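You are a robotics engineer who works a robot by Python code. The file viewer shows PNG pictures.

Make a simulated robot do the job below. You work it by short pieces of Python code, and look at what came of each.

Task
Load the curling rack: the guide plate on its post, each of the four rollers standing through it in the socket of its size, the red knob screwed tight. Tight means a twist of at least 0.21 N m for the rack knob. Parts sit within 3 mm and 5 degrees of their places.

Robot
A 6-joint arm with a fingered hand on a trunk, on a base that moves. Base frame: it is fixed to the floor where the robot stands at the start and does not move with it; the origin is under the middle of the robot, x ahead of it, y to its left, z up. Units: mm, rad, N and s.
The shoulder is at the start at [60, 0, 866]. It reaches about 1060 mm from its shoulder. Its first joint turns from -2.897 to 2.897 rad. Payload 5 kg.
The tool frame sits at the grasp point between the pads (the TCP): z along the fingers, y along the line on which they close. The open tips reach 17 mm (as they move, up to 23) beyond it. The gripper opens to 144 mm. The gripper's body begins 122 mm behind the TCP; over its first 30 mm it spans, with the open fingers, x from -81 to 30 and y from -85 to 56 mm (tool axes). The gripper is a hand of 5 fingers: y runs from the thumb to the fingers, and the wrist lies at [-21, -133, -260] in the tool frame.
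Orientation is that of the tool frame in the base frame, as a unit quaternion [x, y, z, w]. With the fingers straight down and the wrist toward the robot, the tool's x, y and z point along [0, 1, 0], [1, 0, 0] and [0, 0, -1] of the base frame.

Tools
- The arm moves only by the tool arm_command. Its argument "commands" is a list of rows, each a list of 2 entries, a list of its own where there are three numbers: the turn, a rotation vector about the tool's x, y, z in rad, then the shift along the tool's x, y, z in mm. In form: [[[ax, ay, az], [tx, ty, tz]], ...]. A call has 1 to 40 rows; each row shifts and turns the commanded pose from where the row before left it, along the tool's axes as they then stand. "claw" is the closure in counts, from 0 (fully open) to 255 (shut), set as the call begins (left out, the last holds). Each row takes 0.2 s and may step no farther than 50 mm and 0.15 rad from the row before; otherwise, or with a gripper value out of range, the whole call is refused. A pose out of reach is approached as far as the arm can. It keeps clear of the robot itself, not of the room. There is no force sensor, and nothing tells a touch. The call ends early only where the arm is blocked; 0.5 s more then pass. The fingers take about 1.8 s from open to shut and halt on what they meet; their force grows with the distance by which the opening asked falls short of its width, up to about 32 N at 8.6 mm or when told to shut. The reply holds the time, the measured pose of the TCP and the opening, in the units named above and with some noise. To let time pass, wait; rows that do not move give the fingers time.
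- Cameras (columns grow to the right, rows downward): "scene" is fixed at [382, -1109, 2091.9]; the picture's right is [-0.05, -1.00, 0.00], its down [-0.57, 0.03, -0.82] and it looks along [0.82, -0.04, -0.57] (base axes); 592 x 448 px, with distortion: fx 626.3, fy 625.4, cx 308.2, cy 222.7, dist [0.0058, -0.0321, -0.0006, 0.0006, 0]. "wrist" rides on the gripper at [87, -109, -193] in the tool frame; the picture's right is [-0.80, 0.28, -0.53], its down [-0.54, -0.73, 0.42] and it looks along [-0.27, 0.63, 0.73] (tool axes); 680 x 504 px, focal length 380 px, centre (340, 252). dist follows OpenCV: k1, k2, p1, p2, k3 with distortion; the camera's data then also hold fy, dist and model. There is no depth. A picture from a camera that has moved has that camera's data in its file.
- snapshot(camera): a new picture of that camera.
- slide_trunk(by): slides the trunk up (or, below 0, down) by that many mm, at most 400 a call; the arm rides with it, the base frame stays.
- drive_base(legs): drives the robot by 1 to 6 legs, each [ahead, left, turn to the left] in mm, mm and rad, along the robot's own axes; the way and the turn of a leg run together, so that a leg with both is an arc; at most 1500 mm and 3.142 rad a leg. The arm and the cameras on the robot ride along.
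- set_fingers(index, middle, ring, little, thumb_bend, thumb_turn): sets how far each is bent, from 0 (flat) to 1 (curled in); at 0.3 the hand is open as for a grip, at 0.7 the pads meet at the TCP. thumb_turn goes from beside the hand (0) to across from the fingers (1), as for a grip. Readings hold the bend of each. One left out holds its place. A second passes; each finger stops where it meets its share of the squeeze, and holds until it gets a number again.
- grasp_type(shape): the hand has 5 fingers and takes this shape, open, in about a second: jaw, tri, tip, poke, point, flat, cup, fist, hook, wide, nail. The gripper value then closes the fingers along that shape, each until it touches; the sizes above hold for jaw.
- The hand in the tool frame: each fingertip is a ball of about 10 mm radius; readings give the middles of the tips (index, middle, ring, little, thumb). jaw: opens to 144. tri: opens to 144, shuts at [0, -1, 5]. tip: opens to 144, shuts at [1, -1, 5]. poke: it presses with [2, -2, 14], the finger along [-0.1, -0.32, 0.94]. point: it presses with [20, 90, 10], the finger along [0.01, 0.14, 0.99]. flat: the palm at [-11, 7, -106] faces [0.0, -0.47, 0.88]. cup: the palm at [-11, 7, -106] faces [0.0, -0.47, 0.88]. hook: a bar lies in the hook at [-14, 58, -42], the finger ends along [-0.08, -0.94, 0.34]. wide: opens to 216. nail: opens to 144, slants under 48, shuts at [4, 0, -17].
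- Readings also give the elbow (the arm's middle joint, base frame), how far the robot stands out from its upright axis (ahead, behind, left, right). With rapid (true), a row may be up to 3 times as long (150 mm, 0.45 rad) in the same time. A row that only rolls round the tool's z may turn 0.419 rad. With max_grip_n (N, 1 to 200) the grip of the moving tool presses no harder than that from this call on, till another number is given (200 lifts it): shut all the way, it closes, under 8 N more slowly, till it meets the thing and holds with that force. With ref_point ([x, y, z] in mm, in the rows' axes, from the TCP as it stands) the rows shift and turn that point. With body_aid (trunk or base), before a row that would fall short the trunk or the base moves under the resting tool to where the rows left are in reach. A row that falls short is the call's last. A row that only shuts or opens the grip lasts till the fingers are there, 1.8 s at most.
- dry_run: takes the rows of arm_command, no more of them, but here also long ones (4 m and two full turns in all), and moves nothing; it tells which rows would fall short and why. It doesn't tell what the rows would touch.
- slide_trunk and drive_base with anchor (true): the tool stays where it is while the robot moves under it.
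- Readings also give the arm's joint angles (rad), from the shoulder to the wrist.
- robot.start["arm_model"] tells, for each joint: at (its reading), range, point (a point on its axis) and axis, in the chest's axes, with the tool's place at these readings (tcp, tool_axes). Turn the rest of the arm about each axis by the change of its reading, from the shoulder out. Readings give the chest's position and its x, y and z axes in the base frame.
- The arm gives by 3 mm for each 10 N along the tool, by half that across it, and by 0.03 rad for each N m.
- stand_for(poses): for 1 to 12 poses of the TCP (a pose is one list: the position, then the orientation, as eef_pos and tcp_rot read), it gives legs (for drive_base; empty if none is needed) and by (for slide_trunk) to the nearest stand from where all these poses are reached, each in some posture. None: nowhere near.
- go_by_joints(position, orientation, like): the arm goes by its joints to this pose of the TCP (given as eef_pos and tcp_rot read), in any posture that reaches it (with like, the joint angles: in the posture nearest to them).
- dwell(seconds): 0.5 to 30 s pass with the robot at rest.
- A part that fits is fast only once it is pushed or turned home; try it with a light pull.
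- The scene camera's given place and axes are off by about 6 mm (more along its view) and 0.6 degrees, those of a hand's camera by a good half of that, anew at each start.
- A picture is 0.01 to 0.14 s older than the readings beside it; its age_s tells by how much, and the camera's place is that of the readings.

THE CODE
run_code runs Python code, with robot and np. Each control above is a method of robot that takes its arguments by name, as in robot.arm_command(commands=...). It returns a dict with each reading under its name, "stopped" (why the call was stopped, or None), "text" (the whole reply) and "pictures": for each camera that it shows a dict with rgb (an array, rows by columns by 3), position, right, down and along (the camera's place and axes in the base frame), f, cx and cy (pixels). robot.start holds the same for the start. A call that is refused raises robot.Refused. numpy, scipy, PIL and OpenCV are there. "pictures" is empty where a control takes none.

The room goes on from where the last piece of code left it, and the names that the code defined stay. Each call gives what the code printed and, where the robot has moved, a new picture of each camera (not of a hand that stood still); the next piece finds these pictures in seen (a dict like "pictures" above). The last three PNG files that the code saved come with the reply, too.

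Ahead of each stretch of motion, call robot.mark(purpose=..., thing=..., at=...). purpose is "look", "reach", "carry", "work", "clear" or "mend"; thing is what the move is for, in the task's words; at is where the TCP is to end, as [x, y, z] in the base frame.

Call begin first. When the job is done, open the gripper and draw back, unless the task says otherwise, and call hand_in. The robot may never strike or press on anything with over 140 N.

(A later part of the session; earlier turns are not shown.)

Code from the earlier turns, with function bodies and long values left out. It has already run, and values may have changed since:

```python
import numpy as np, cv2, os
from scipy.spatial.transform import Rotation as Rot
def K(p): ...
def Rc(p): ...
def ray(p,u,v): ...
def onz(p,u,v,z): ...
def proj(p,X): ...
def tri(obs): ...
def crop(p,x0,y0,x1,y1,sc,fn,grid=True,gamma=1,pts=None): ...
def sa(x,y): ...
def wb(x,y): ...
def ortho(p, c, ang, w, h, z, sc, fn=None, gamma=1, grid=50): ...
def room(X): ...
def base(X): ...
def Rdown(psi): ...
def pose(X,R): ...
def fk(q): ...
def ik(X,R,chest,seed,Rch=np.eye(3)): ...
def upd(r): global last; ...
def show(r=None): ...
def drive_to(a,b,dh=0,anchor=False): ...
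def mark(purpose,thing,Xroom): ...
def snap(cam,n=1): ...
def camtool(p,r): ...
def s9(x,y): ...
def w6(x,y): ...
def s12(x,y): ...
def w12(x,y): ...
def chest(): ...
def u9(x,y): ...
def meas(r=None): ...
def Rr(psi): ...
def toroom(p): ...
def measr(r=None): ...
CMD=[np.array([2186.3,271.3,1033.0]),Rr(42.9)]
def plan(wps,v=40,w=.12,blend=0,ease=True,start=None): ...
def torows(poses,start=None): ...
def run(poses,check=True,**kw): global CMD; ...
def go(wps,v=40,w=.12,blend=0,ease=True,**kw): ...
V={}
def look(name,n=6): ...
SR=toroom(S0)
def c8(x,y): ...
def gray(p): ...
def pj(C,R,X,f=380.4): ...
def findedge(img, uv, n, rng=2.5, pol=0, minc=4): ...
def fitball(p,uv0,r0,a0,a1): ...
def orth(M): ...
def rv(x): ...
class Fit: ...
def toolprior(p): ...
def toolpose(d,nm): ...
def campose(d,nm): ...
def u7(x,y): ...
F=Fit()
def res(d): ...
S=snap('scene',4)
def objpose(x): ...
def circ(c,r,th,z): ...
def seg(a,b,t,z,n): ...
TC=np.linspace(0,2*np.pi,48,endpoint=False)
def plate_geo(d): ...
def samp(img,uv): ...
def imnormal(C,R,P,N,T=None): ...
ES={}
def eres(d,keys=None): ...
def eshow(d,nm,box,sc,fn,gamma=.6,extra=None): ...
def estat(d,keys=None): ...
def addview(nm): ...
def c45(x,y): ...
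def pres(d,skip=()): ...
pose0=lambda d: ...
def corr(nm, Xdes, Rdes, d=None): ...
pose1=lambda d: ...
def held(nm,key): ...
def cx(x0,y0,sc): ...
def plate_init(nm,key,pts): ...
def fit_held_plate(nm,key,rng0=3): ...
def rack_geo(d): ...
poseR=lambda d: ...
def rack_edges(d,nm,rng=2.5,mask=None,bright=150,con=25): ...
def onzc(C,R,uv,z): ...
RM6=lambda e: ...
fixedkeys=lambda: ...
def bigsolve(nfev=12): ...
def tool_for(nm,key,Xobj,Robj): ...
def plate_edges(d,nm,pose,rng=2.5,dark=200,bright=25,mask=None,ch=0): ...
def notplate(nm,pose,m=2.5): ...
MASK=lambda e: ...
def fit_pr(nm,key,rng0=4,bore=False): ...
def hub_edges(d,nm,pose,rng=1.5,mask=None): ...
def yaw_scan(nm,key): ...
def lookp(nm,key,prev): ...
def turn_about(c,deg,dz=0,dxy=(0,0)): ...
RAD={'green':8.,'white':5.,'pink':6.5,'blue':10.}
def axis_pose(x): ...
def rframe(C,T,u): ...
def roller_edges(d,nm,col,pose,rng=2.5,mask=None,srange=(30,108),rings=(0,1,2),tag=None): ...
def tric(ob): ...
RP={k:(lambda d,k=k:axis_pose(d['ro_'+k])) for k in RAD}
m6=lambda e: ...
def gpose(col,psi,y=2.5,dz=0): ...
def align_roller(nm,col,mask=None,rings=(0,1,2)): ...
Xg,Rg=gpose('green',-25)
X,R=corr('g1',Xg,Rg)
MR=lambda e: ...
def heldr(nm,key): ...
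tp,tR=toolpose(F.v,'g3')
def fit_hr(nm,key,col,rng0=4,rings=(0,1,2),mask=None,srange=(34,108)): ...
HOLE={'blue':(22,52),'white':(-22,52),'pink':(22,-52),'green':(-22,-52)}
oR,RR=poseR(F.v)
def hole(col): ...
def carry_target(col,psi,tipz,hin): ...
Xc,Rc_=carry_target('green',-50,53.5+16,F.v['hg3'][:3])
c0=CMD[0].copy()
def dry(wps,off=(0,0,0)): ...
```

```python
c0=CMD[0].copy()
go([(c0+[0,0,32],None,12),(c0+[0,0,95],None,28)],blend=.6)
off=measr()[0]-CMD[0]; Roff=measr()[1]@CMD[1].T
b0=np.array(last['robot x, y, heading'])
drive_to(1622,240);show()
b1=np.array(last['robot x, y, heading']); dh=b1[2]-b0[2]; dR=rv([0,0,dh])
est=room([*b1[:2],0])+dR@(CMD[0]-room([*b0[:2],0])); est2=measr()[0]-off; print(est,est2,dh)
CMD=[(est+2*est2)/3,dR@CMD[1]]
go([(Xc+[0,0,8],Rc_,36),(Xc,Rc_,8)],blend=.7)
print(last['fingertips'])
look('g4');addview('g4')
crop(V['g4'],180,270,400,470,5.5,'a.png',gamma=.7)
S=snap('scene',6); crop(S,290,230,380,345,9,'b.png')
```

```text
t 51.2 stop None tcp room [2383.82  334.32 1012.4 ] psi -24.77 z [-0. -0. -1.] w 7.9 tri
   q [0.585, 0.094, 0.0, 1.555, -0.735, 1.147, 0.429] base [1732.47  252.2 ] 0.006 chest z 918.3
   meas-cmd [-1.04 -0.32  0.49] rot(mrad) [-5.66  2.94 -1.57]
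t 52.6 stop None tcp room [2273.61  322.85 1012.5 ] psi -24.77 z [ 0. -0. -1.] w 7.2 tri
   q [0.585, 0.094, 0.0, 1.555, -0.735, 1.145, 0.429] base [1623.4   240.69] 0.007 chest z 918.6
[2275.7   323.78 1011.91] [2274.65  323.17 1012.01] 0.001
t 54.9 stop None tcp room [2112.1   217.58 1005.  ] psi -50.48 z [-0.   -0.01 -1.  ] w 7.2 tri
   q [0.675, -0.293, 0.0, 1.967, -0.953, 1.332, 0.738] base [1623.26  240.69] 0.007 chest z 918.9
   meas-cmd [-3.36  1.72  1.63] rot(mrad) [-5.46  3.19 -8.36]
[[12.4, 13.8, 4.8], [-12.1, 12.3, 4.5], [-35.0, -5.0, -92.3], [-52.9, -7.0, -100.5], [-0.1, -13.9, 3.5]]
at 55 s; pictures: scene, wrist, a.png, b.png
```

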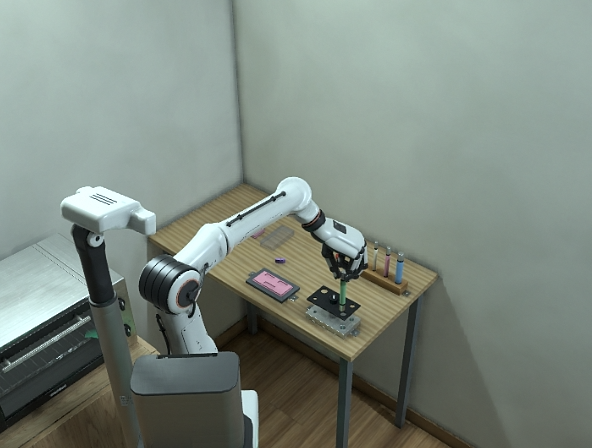

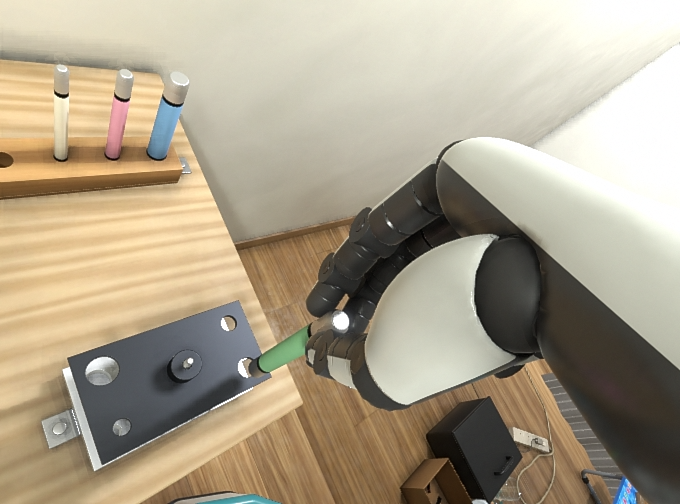

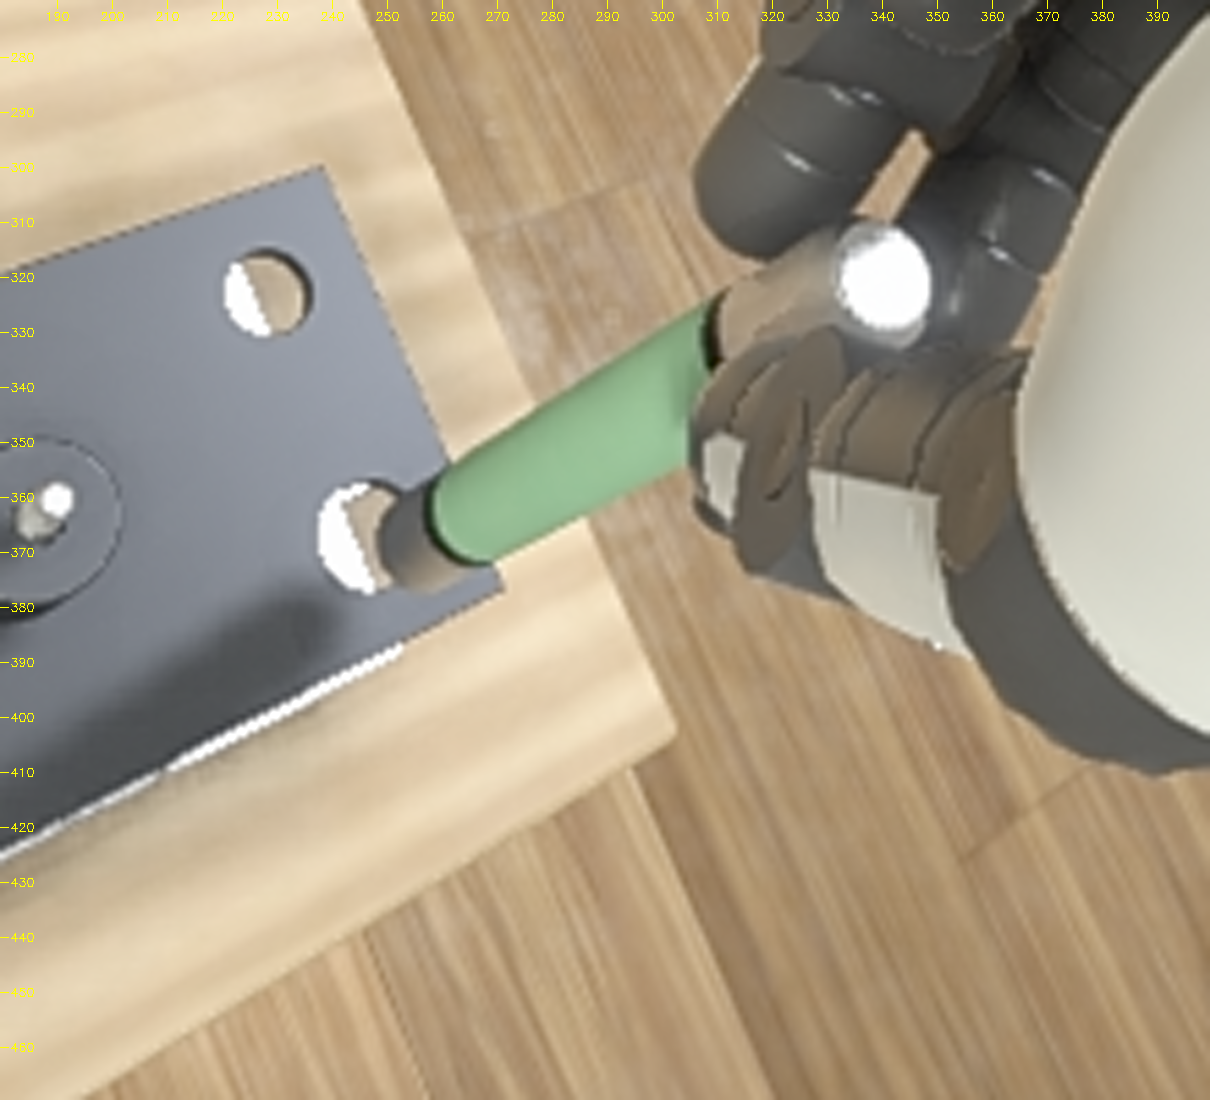

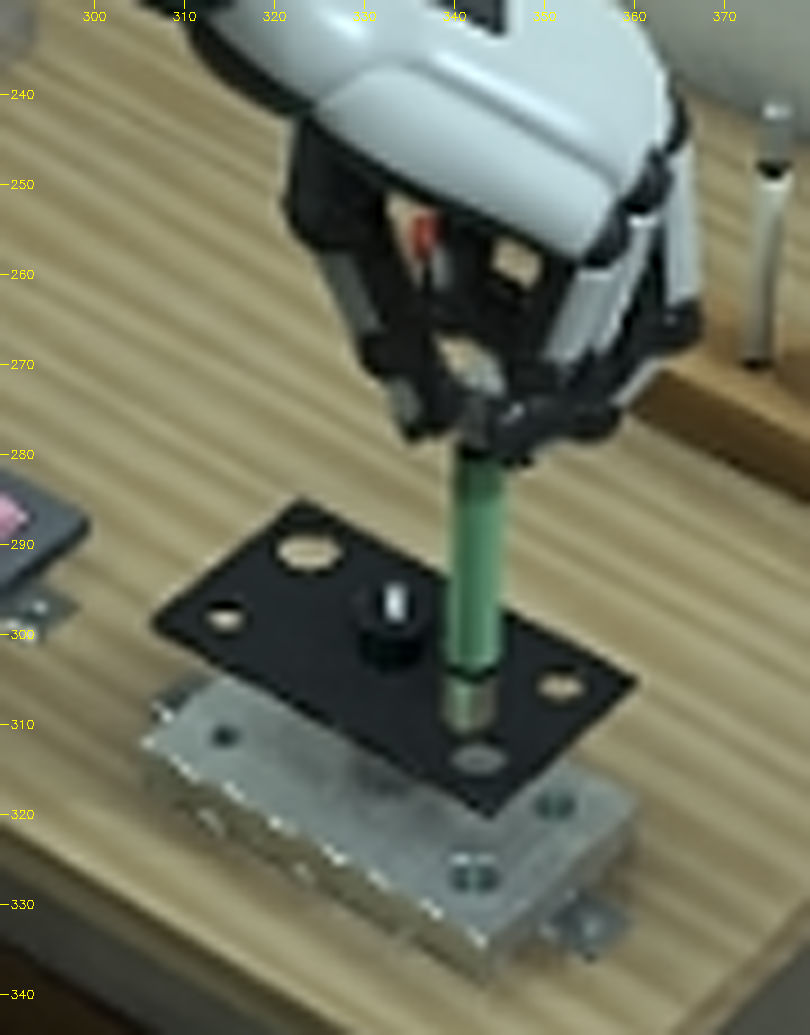

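```python
_campose=campose
F.add('scene',np.zeros(6),[8,8,8,12,12,12])
SRo=orth(Rc(SR)); SK=np.array([[626.3/380.4,0,0],[0,625.4/380.4,0],[(308.2-340)/380.4,(222.7-252)/380.4,1]])
def campose(d,nm):
    if nm.startswith('S'):
        x=d['scene']; return SR['position']+x[:3],SRo@rv(x[3:]/1000)@SK
    return _campose(d,nm)
V['S0']=SR; V['Sg4']=toroom(S)
obsS={'big':(s9(306,758),(22,52,0)),'small':(s9(226,826),(-22,52,0)),'pink':(s9(553,896),(22,-52,0)),'green':(s9(473,968),(-22,-52,0))}
def sres(d):
    cp=campose(d,'S0'); r=[(pj(*cp,oR+X)[0]-uv)/.3 for uv,X in obsS.values()]
    r+=[(pj(*cp,d['ro_'+k][:3])[0]-s9(*uv))/.5 for k,uv in (('green',(672,155)),('white',(777,200)),('pink',(888,250)),('blue',(999,305)))]
    r+=[(pj(*cp,d['plate0'][:3]+[0,0,16.9])[0]-s12(486,226))/.5]
    return np.concatenate(r)
F.solve(sres,free=['scene']);print(F.v['scene'],sres(F.v))
F.add('plate2',[*(oR+[0,0,53.6]),-89.8,0,0],[.3,.3,1,3,3,3]); F.pri['plate2'][0][3]=-90
pose2=lambda d:objpose(d['plate2'])
F.add('b_ro',0.2,.3);F.add('b_S',0,.3);F.add('b_Sr',0,.3);F.add('b_Sp',0,.3)
F.v['rings']=np.r_[F.v['rings'][:3],115.8];F.pri['rings']=(F.v['rings'].copy(),np.array([.1,.1,.3,1]))
for k in RAD: F.v['r_'+k]=np.array([RAD[k]])
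def notroller(nm,pose,r,m=2.5,s0=0,s1=140):
    T,u=pose(F.v); P=np.vstack([T+s_*u+circ((0,0),r,TC[::4],0)[0] for s_ in (s0,s1)])
    h=cv2.convexHull(pj(*campose(F.v,nm),P).astype(np.float32))
    return lambda e:np.array([cv2.pointPolygonTest(h,(float(a),float(b)),True)<-m for a,b in e])
def AND(*ms): return lambda e:np.all([m(e) for m in ms],0)
HANDPOLY=np.array([(303,300),(312,275),(316,258),(345,215),(375,190),(440,135),(680,135),(680,504),(600,504),(520,380),(400,420),(365,405),(345,392),(312,380),(302,360),(303,340),(320,328),(330,322),(318,319)],np.float32)
nothand=lambda e:np.array([cv2.pointPolygonTest(HANDPOLY,(float(a),float(b)),False)<0 for a,b in e])
INRACK=[]; INBLOCK=['white','pink','blue']
def reg_view(nm,masks=(),free_plate=True,rng0=4):
    for it in range(3):
        rg=[rng0,2,1.2][it]
        mk=AND(nothand,*[notroller(nm,RP[k],RAD[k],s1=72) for k in INRACK],*[m() for m in masks])
        plate_edges(F.v,nm,pose2,rng=rg,mask=mk)
        rack_edges(F.v,nm,rng=rg,mask=AND(mk,notplate(nm,pose2,2.)),bright=110,con=20)
        ks=[(nm,'plate'),(nm,'rack')]
        for k in INBLOCK:
            roller_edges(F.v,nm,k,RP[k],rng=rg,mask=nothand); ES[(nm,k,'side')]['bias']='b_ro'; ks+=[(nm,k,x) for x in('side','ring0','ring1','ring2')]
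        F.solve(lambda d:eres(d,ks),free=['v_'+nm]+(['plate2'] if free_plate else []),nfev=8)
    estat(F.v,ks[:2]); tp,tR=toolpose(F.v,nm)
    print('plate',F.v['plate2'][:3]-oR,F.v['plate2'][3:],'view',F.v['v_'+nm],'tool-cmd',tp-V[nm]['cmd'][0],1000*Rot.from_matrix(tR@V[nm]['cmd'][1].T).as_rotvec())
F.add('hg4',F.v['hg3'],[2,2,.5,50,50])
def fit_hr(nm,key,col,rng0=3,rings=(0,1,2,3),mask=nothand,srange=(34,108),S=None,Srange=(50,108)):
    for it in range(4):
        rg=[rng0,2,1.3,1.0][it]
        roller_edges(F.v,nm,col,heldr(nm,key),rng=rg,mask=mask,rings=rings,tag='H',srange=srange); ES[(nm,'H','side')]['bias']='b_ro'
        ks=[(nm,'H','side')]+[(nm,'H','ring%d'%i) for i in rings]; fr=[key,'b_ro']
        if S:
            roller_edges(F.v,S,col,heldr(nm,key),rng=min(rg,1.5),rings=(),tag='H',srange=Srange); ES[(S,'H','side')]['bias']='b_S'; ks.append((S,'H','side')); fr.append('b_S')
        F.solve(lambda d:eres(d,ks),free=fr,nfev=10)
    estat(F.v,ks); T,u=heldr(nm,key)(F.v); print('in hand',F.v[key],F.sd[key],'b',F.v['b_ro'],'\n top-hole',T-hole(col),'tip-hole',T+140*u-hole(col),'axis mrad',u[:2]*1000)
reg_view('g4',[lambda:notroller('g4',heldr('g4','hg4'),8)])
# scene calibration on plate
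for it in range(3):
    plate_edges(F.v,'Sg4',pose2,rng=1.5,dark=90,bright=20,mask=notroller('Sg4',heldr('g4','hg4'),8,1.5)); ES[('Sg4','plate')]['bias']='b_Sp'
    F.solve(lambda d:np.r_[sres(d),eres(d,[('Sg4','plate')])],free=['scene','b_Sp'])
estat(F.v,[('Sg4','plate')]);print(F.v['scene'],F.v['b_Sp'])
fit_hr('g4','hg4','green')
fit_hr('g4','hg4','green',S='Sg4')
def rextra(nm,key,col):
    T,u=heldr(nm,key)(F.v); r=RAD[col]; return np.vstack([T+s_*u+circ((0,0),rr,TC[::2],0)[0] for s_,rr in ((0,r-1.7),(134,r),(139,r-1.7))])
eshow(F.v,'g4',(50,280,370,480),4,'a.png',gamma=.7,extra=rextra('g4','hg4','green'))
eshow(F.v,'Sg4',(295,265,370,340),13,'b.png',gamma=.7,extra=rextra('g4','hg4','green'))
eshow(F.v,'g4',(230,340,290,390),18,'c.png',gamma=.7,extra=rextra('g4','hg4','green'))
```

```text
[ -1.8    2.27   1.47   5.73  -2.4  -10.41] [ 0.52  0.16 -0.33  0.05  0.18  0.13 -0.2   0.06 -0.59 -1.13  0.17  0.02 -0.2   0.24 -0.01 -0.35  0.33  0.12]
('g4', 'plate') 318 mean 0.12 rms 0.24
('g4', 'rack') 40 mean -0.02 rms 0.09
plate [-0.24 -0.12 53.2 ] [-89.65  -3.03  -3.98] view [ 0.13  0.73 -0.25  2.15  0.02  2.17] tool-cmd [-3.12  1.81  1.71] [-2.23  2.73 -4.52]
('Sg4', 'plate') 336 mean -0.00 rms 0.12
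[ -1.01   0.22  -2.8    7.19  -3.38 -11.25] [0.11]
('g4', 'H', 'side') 50 mean 0.00 rms 0.06
('g4', 'H', 'ring0') 6 mean 0.01 rms 0.14
('g4', 'H', 'ring1') 6 mean 0.02 rms 0.14
('g4', 'H', 'ring2') 13 mean 0.07 rms 0.20
('g4', 'H', 'ring3') 13 mean -0.06 rms 0.17
in hand [  1.19   4.64  -5.7  -10.65  -7.54] [0.21 0.32 0.49 1.31 1.96] b [0.1] 
 top-hole [ -2.94   1.96 211.17] tip-hole [-5.14  1.51 71.19] axis mrad [-15.74  -3.24]
('g4', 'H', 'side') 50 mean 0.00 rms 0.07
('g4', 'H', 'ring0') 6 mean 0.04 rms 0.14
('g4', 'H', 'ring1') 6 mean 0.04 rms 0.15
('g4', 'H', 'ring2') 13 mean 0.07 rms 0.20
('g4', 'H', 'ring3') 13 mean -0.07 rms 0.17
('Sg4', 'H', 'side') 60 mean -0.01 rms 0.19
in hand [  1.3    4.38  -5.98 -10.89  -5.98] [0.14 0.19 0.28 1.25 1.72] b [0.1] 
 top-hole [ -3.02   2.23 211.45] tip-hole [-5.11  1.59 71.47] axis mrad [-14.93  -4.59]
at 55 s; pictures: a.png, b.png, c.png
```

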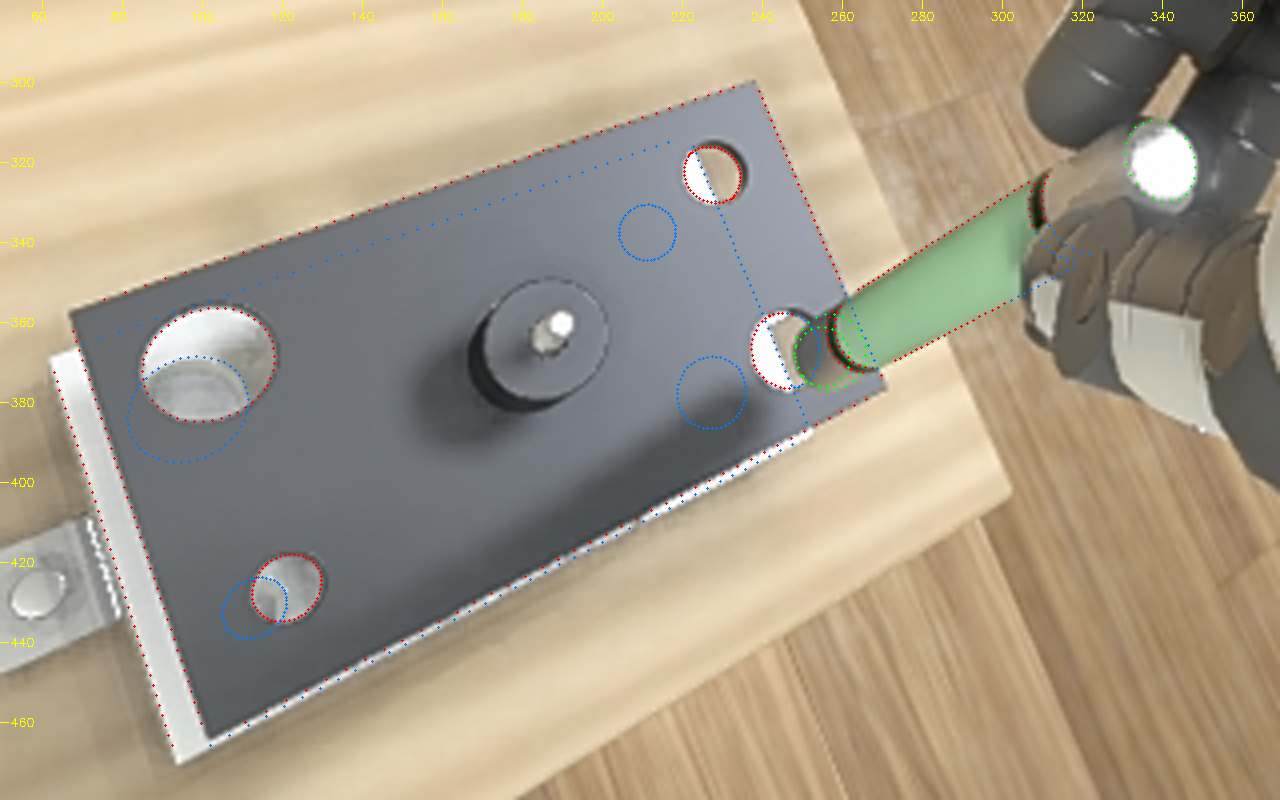

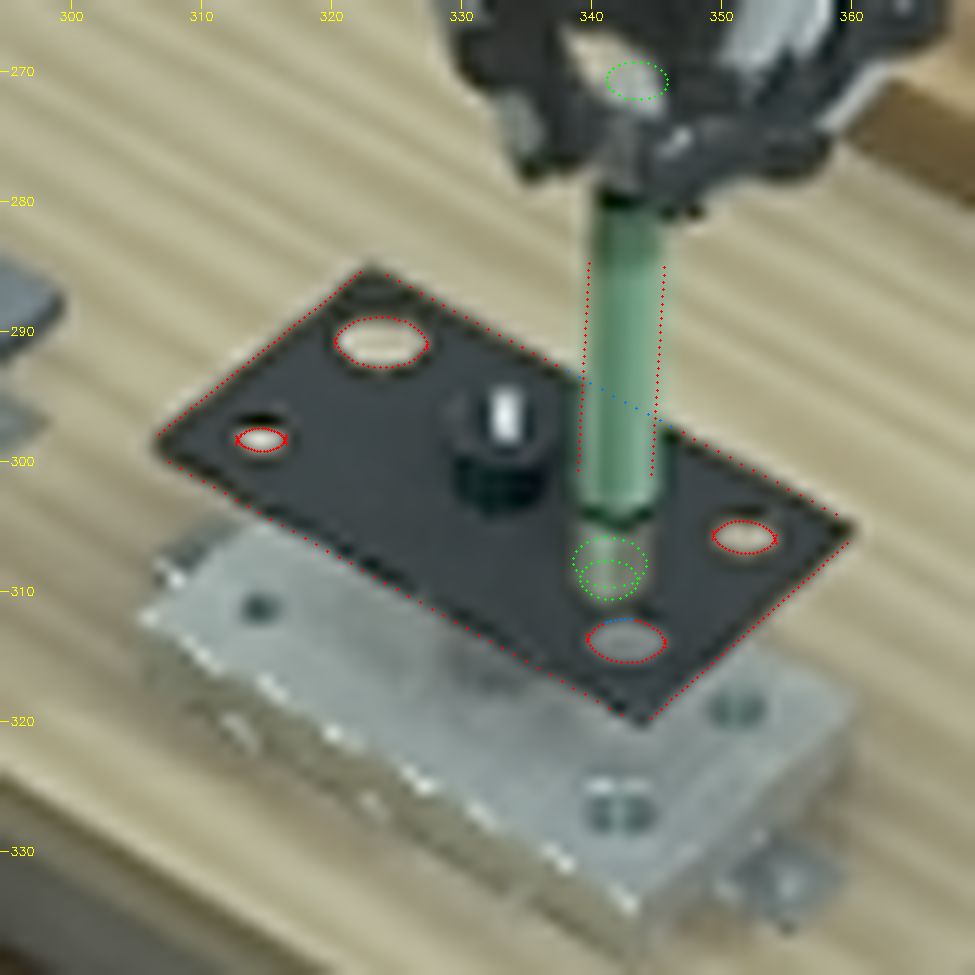

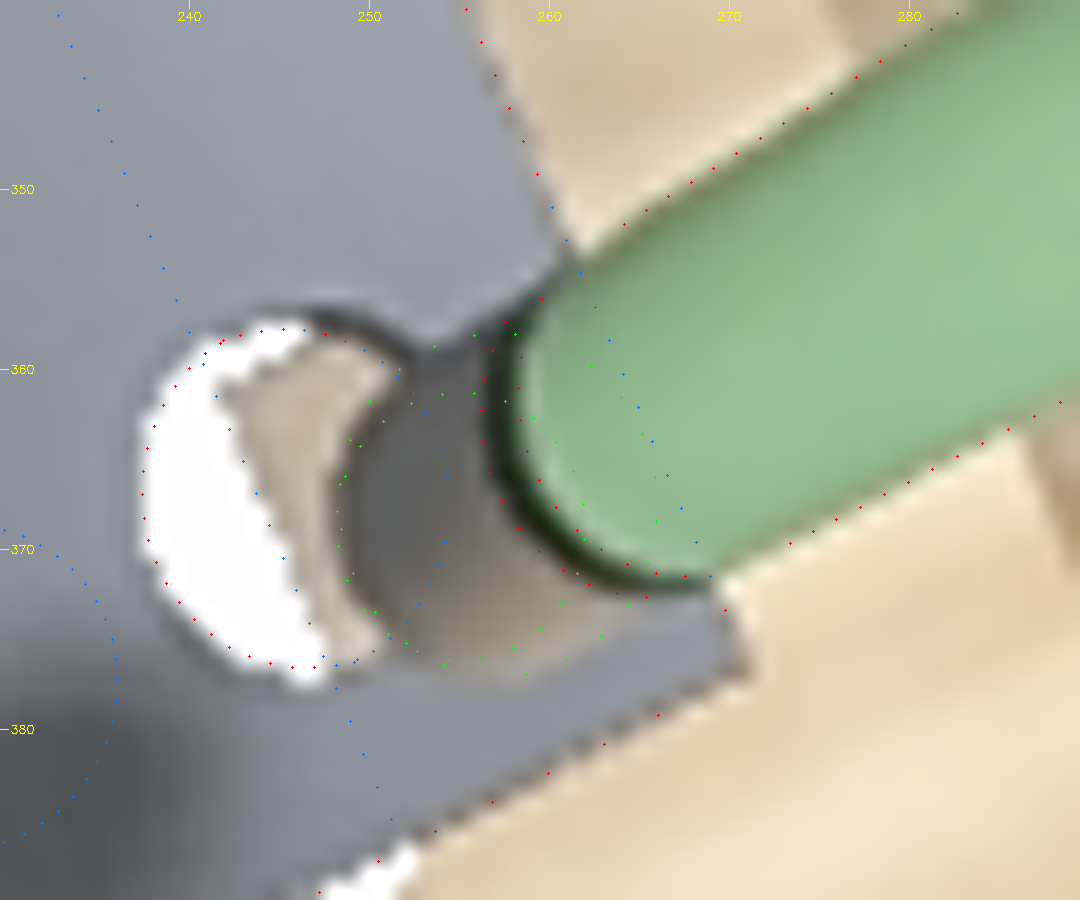

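```python
def phole(col):
    o,Ro=pose2(F.v); a,b=HOLE[col]; return o+Ro@np.array([-b,a,0.])
def aim(nm,key,col,tipz,gain=1.):
    T,u=heldr(nm,key)(F.v); tip=T+140*u; tp,tR=toolpose(F.v,nm)
    ax=np.cross(u,[0,0,-1.])*gain; dR=rv(ax)
    tgt=np.r_[(phole(col)[:2]+hole(col)[:2])/2,oR[2]+tipz]
    return corr(nm,tgt+dR@(tp-tip),dR@tR)
def look_hr(nm,key,prev,col,scene=True,zs=.5,**kw):
    look(nm);addview(nm);F.add(key,F.v[prev],[2,2,zs,50,50])
    S=None
    if scene: S='S'+nm; V[S]=toroom(snap('scene',6))
    reg_view(nm,[lambda:notroller(nm,heldr(nm,key),RAD[col],4)])
    fit_hr(nm,key,col,S=S,**kw); print('plate hole - socket',(phole(col)-hole(col))[:2],last['fingertips'])
    eshow(F.v,nm,(200,290,370,420),7,'a.png',gamma=.7,extra=rextra(nm,key,col))
    if S: eshow(F.v,S,(295,260,370,340),10,'b.png',gamma=.7,extra=rextra(nm,key,col))
X,R=aim('g4','hg4','green',57)
go([(X+[0,0,5],R,5),(X,R,4)])
look_hr('g5','hg5','hg4','green')
```

```text
t 56.5 stop None tcp room [2116.08  214.57  990.7 ] psi -50.25 z [ 0.01 -0.   -1.  ] w 8.9 tri
   q [0.686, -0.293, 0.0, 2.005, -0.939, 1.269, 0.784] base [1623.26  240.69] 0.007 chest z 918.9
   meas-cmd [-2.54  1.04  1.83] rot(mrad) [-5.55  0.82 -4.38]
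('g5', 'plate') 288 mean 0.11 rms 0.23
('g5', 'rack') 40 mean -0.01 rms 0.09
plate [-0.14 -0.16 53.21] [-89.67  -2.41  -0.93] view [ 0.59  0.99  0.08  1.39 -0.04  1.38] tool-cmd [-2.11  1.89  1.61] [-2.77  0.77 -3.41]
('g5', 'H', 'side') 51 mean 0.00 rms 0.09
('g5', 'H', 'ring0') 6 mean 0.09 rms 0.14
('g5', 'H', 'ring1') 6 mean -0.02 rms 0.13
('g5', 'H', 'ring2') 13 mean 0.03 rms 0.15
('g5', 'H', 'ring3') 13 mean -0.03 rms 0.21
('Sg5', 'H', 'side') 60 mean 0.00 rms 0.23
in hand [  1.34   4.22  -6.79   2.17 -18.66] [0.14 0.2  0.28 1.25 1.7 ] b [0.12] 
 top-hole [  0.95   0.12 197.72] tip-hole [ 1.5   2.57 57.74] axis mrad [ 3.88 17.55]
plate hole - socket [ 0.16 -0.29] [[12.4, 13.8, 4.8], [-12.1, 12.3, 4.5], [-35.0, -5.0, -92.3], [-52.9, -7.0, -100.5], [0.2, -13.9, 4.1]]
at 56 s; pictures: scene, wrist, a.png, b.png
```

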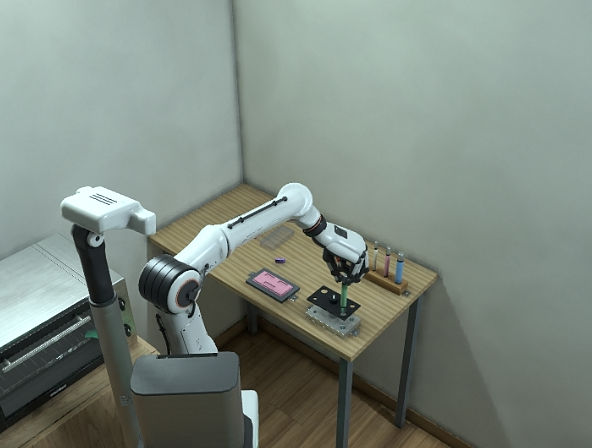

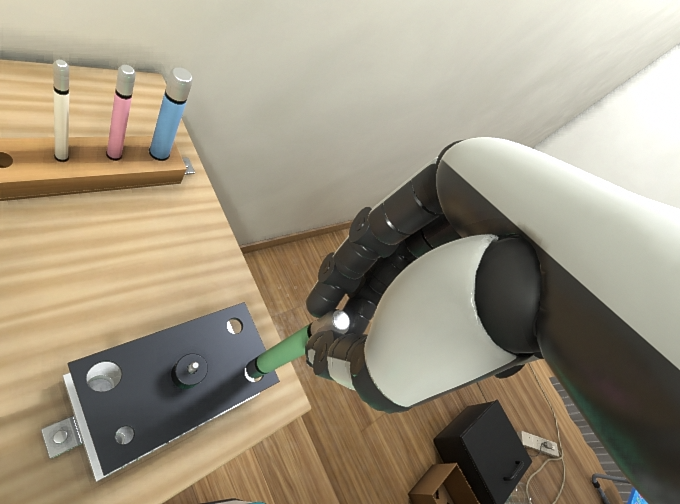

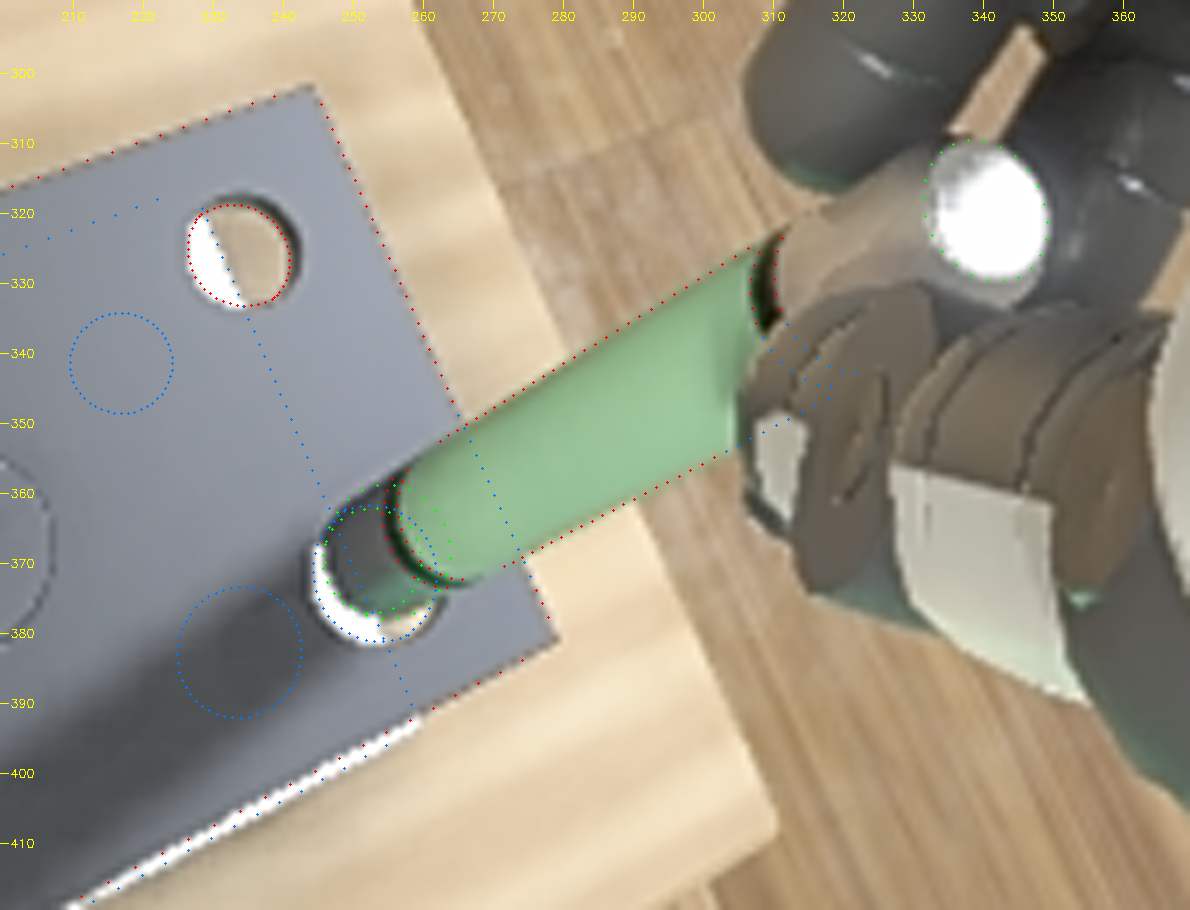

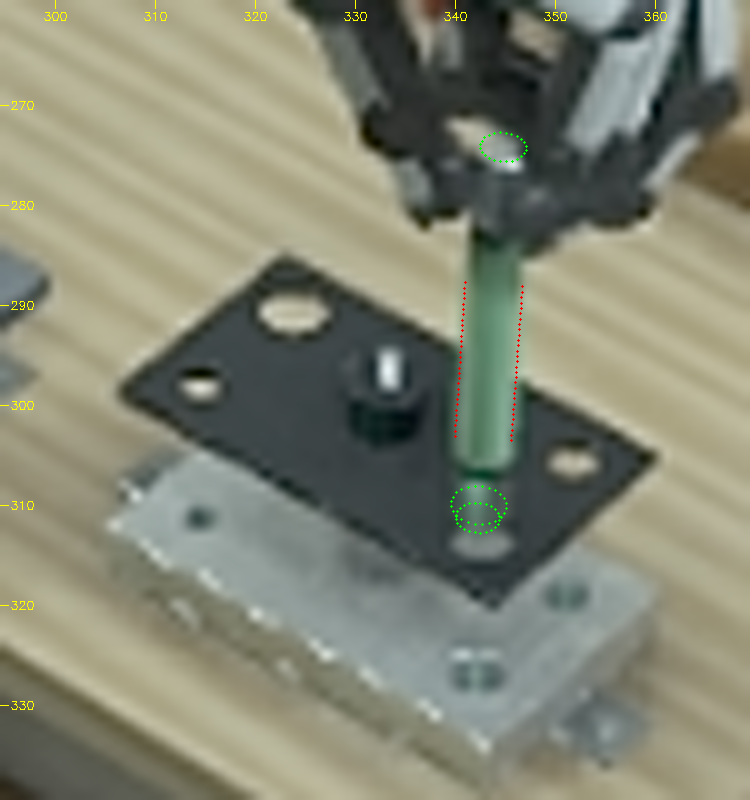

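```python
X,R=aim('g5','hg5','green',55.3,gain=.7);print(X-CMD[0])
go([(X,R,1.2)],max_grip_n=5,ease=False)
look_hr('g6','hg6','hg5','green')
```

```text
[-1.05 -1.08 -2.44]
t 57.6 stop None tcp room [2115.85  214.23  989.1 ] psi -50.36 z [ 0.01 -0.01 -1.  ] w 8.7 tri
   q [0.684, -0.291, 0.0, 2.009, -0.946, 1.271, 0.784] base [1623.26  240.69] 0.007 chest z 918.9
   meas-cmd [-1.71  1.78  2.67] rot(mrad) [ 2.98  5.44 -6.42]
('g6', 'plate') 291 mean 0.13 rms 0.24
('g6', 'rack') 40 mean -0.02 rms 0.09
plate [-0.12 -0.15 53.25] [-89.64  -2.9   -0.8 ] view [-0.31  0.77 -0.48  0.52  0.29  2.86] tool-cmd [-2.24  1.97  1.65] [ 4.07  5.52 -3.4 ]
('g6', 'H', 'side') 50 mean 0.00 rms 0.07
('g6', 'H', 'ring0') 5 mean 0.11 rms 0.13
('g6', 'H', 'ring1') 6 mean -0.06 rms 0.16
('g6', 'H', 'ring2') 13 mean 0.07 rms 0.25
('g6', 'H', 'ring3') 13 mean -0.05 rms 0.17
('Sg6', 'H', 'side') 60 mean -0.00 rms 0.17
in hand [  1.49   4.11  -6.57 -12.33 -23.11] [0.14 0.2  0.27 1.24 1.81] b [0.13] 
 top-hole [ -0.13  -0.67 195.09] tip-hole [-2.59  0.21 55.11] axis mrad [-17.56   6.27]
plate hole - socket [ 0.21 -0.28] [[12.0, 14.9, 6.0], [-13.0, 12.0, 5.1], [-36.5, -7.1, -89.2], [-51.8, -9.0, -96.7], [0.4, -15.9, 3.7]]
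at 58 s; pictures: scene, wrist, a.png, b.png
```

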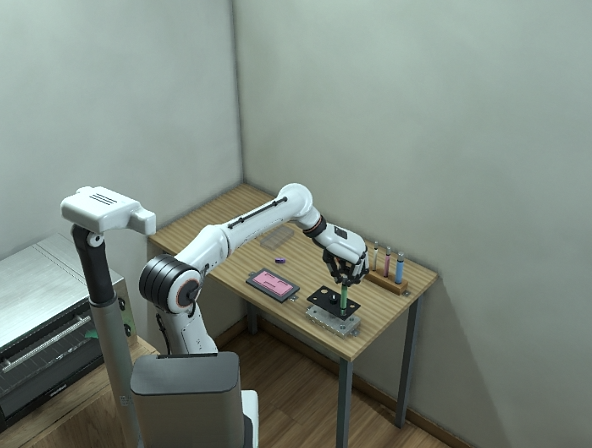

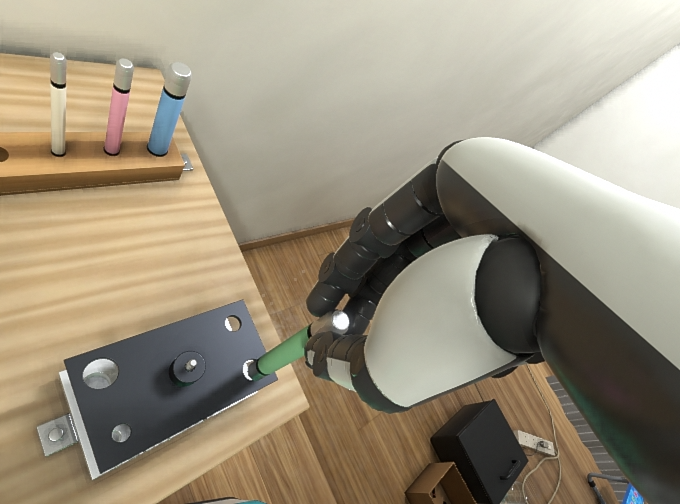

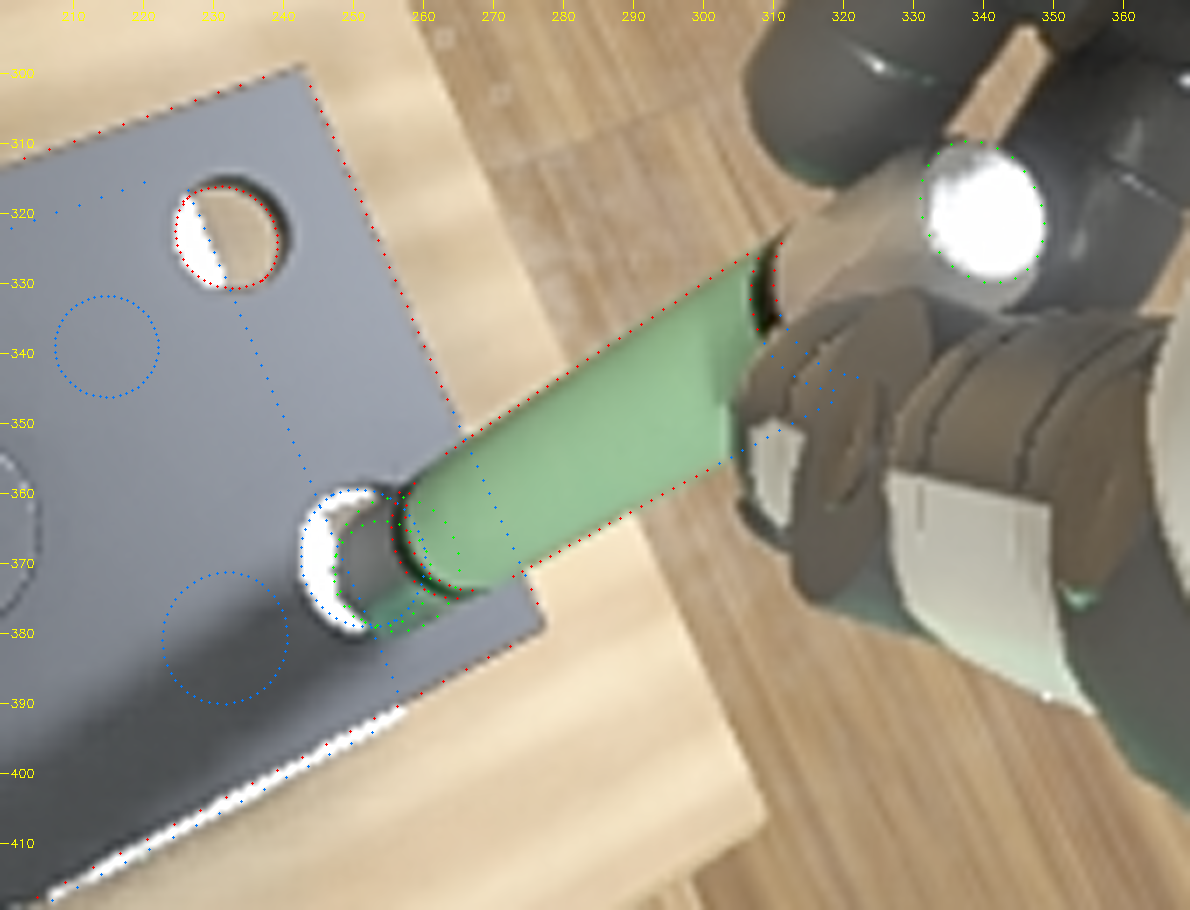

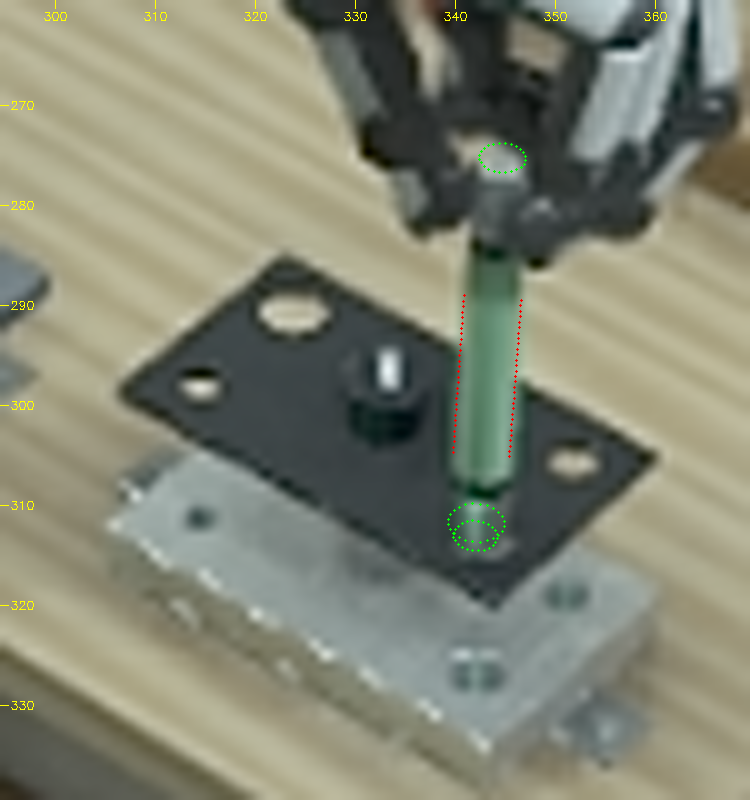

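```python
X,R=aim('g6','hg6','green',54.8,gain=.4);print(X-CMD[0])
go([(X,R,1.2),(X+[0,0,-3],R,1.5),(X+[0,0,-11],R,3)],ease=False)
look_hr('g7','hg7','hg6','green',rings=(0,1,2,3))
```

```text
[ 1.76 -0.02 -0.33]
t 59.9 stop None tcp room [2116.9   213.97  976.4 ] psi -50.36 z [ 0.01 -0.01 -1.  ] w 8.7 tri
   q [0.681, -0.288, 0.0, 2.037, -0.955, 1.239, 0.822] base [1623.26  240.69] 0.007 chest z 918.9
   meas-cmd [-2.42  1.54  1.29] rot(mrad) [-1.84  8.69 -6.48]
('g7', 'plate') 290 mean 0.12 rms 0.25
('g7', 'rack') 40 mean -0.02 rms 0.11
plate [-0.13 -0.14 53.35] [-89.67  -3.22  -0.59] view [ 0.2   0.62  0.04  0.66 -0.52  2.65] tool-cmd [-2.47  1.75  1.73] [ 0.08  7.02 -3.47]
('g7', 'H', 'side') 50 mean 0.00 rms 0.06
('g7', 'H', 'ring0') 5 mean 0.11 rms 0.13
('g7', 'H', 'ring1') 5 mean -0.03 rms 0.15
('g7', 'H', 'ring2') 13 mean 0.06 rms 0.24
('g7', 'H', 'ring3') 13 mean -0.06 rms 0.15
('Sg7', 'H', 'side') 60 mean 0.01 rms 0.25
in hand [  1.5    4.25  -6.55 -13.38 -30.37] [0.14 0.21 0.28 1.26 1.91] b [0.11] 
 top-hole [  1.45  -0.96 183.86] tip-hole [-0.99 -0.31 43.88] axis mrad [-17.49   4.66]
plate hole - socket [ 0.17 -0.26] [[12.0, 14.9, 6.0], [-13.0, 12.0, 5.1], [-35.5, -6.8, -88.2], [-52.0, -9.2, -95.8], [0.4, -15.9, 3.7]]
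at 60 s; pictures: scene, wrist, a.png, b.png
```

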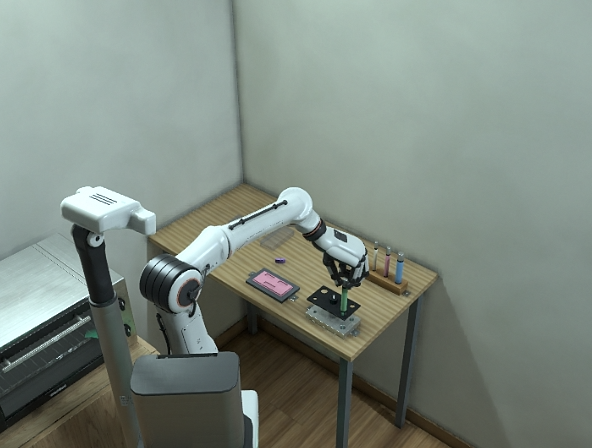

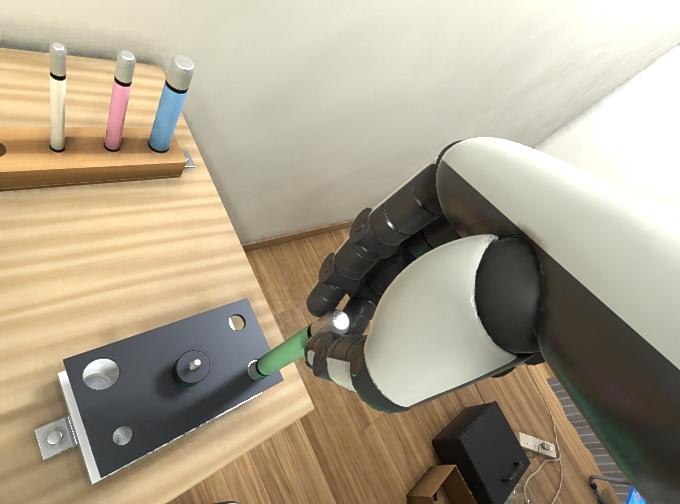

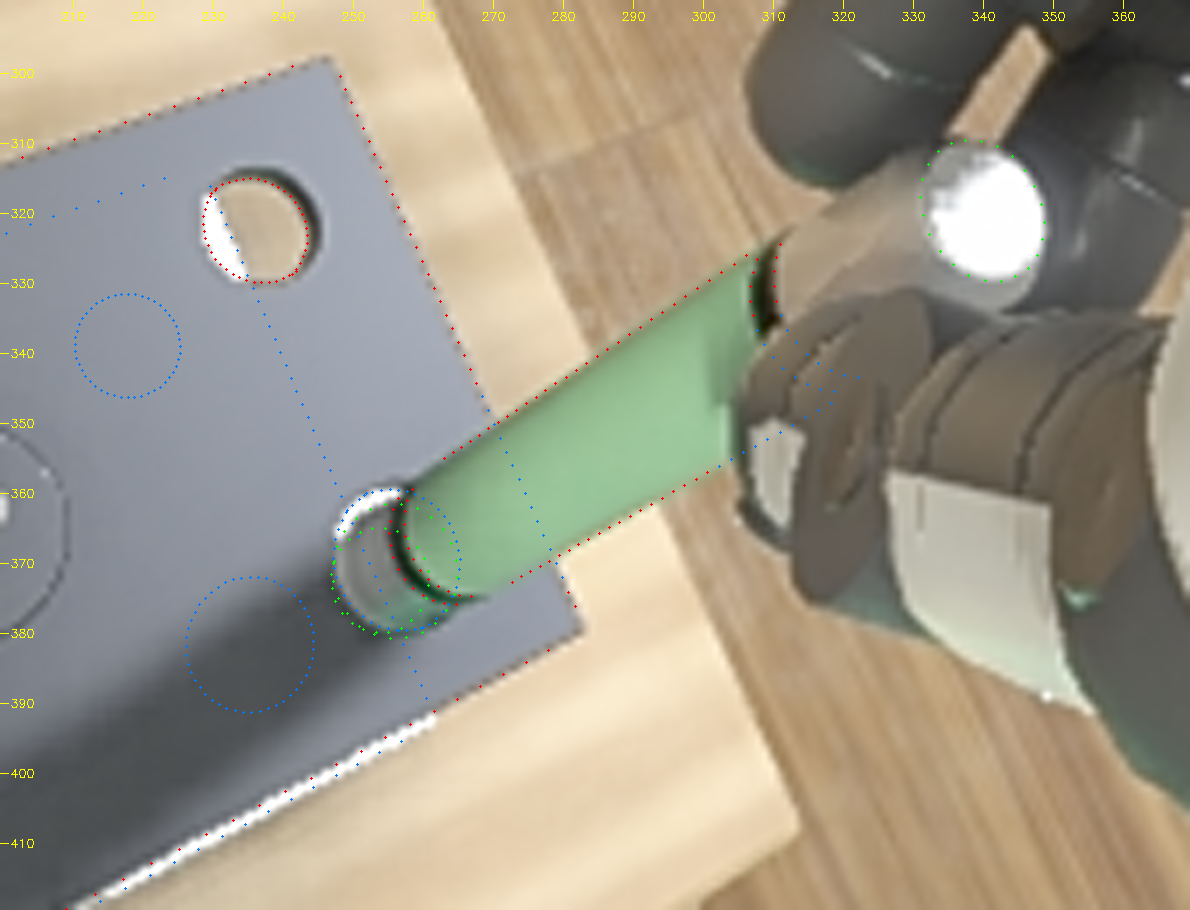

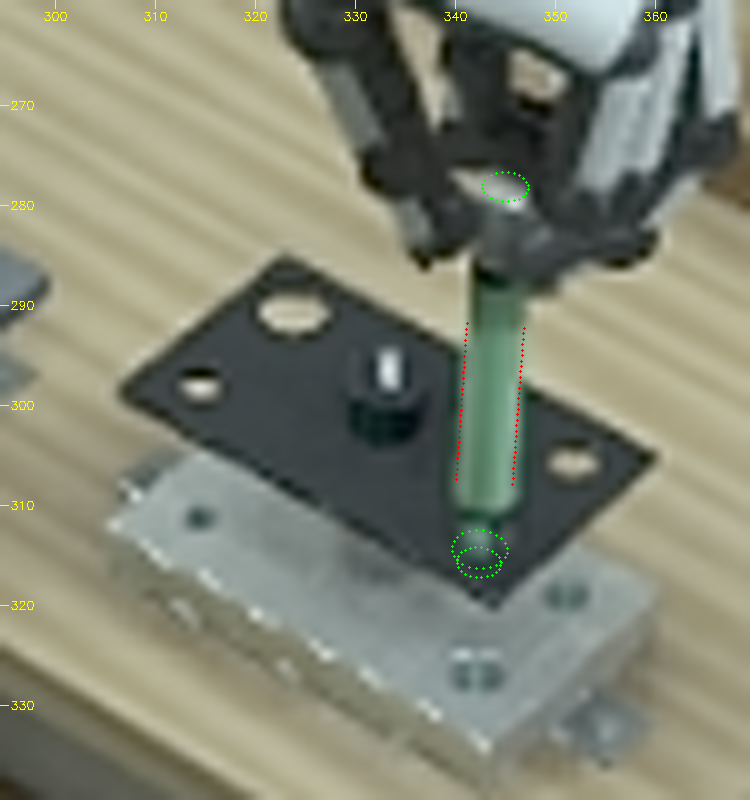

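```python
X,R=aim('g7','hg7','green',3,gain=.8);print(X-CMD[0])
go([(X,R,8)])
look_hr('g8','hg8','hg7','green',rings=(0,1),srange=(34,84),Srange=(50,84),zs=.2)
```

```text
[ -0.79   0.67 -40.92]
t 61.8 stop None tcp room [2115.75  213.6   936.6 ] psi -50.14 z [ 0.03 -0.02 -1.  ] w 8.7 tri
   q [0.672, -0.283, 0.0, 2.138, -0.976, 1.126, 0.955] base [1623.26  240.69] 0.007 chest z 918.9
   meas-cmd [-2.78  0.49  2.41] rot(mrad) [-6.44  4.84 -2.5 ]
('g8', 'plate') 290 mean 0.09 rms 0.24
('g8', 'rack') 43 mean -0.01 rms 0.09
plate [-0.15 -0.22 53.72] [-89.65  -2.5   -1.13] view [ 1.18  0.92 -0.04  1.1  -0.54  0.25] tool-cmd [-1.31  1.41  2.32] [-3.64  4.01 -2.76]
('g8', 'H', 'side') 45 mean 0.01 rms 0.14
('g8', 'H', 'ring0') 5 mean 0.09 rms 0.13
('g8', 'H', 'ring1') 5 mean -0.09 rms 0.15
('Sg8', 'H', 'side') 60 mean -0.00 rms 0.05
in hand [  1.63   3.94  -6.57 -25.11 -28.67] [0.16 0.28 0.2  2.92 4.76] b [0.24] 
 top-hole [  1.61  -0.26 143.61] tip-hole [ 0.44 -1.89  3.63] axis mrad [ -8.41 -11.6 ]
plate hole - socket [ 0.17 -0.35] [[12.0, 14.9, 6.0], [-13.0, 12.0, 5.1], [-35.5, -6.8, -88.2], [-52.0, -9.2, -95.8], [0.4, -15.9, 3.7]]
at 62 s; pictures: scene, wrist, a.png, b.png
```

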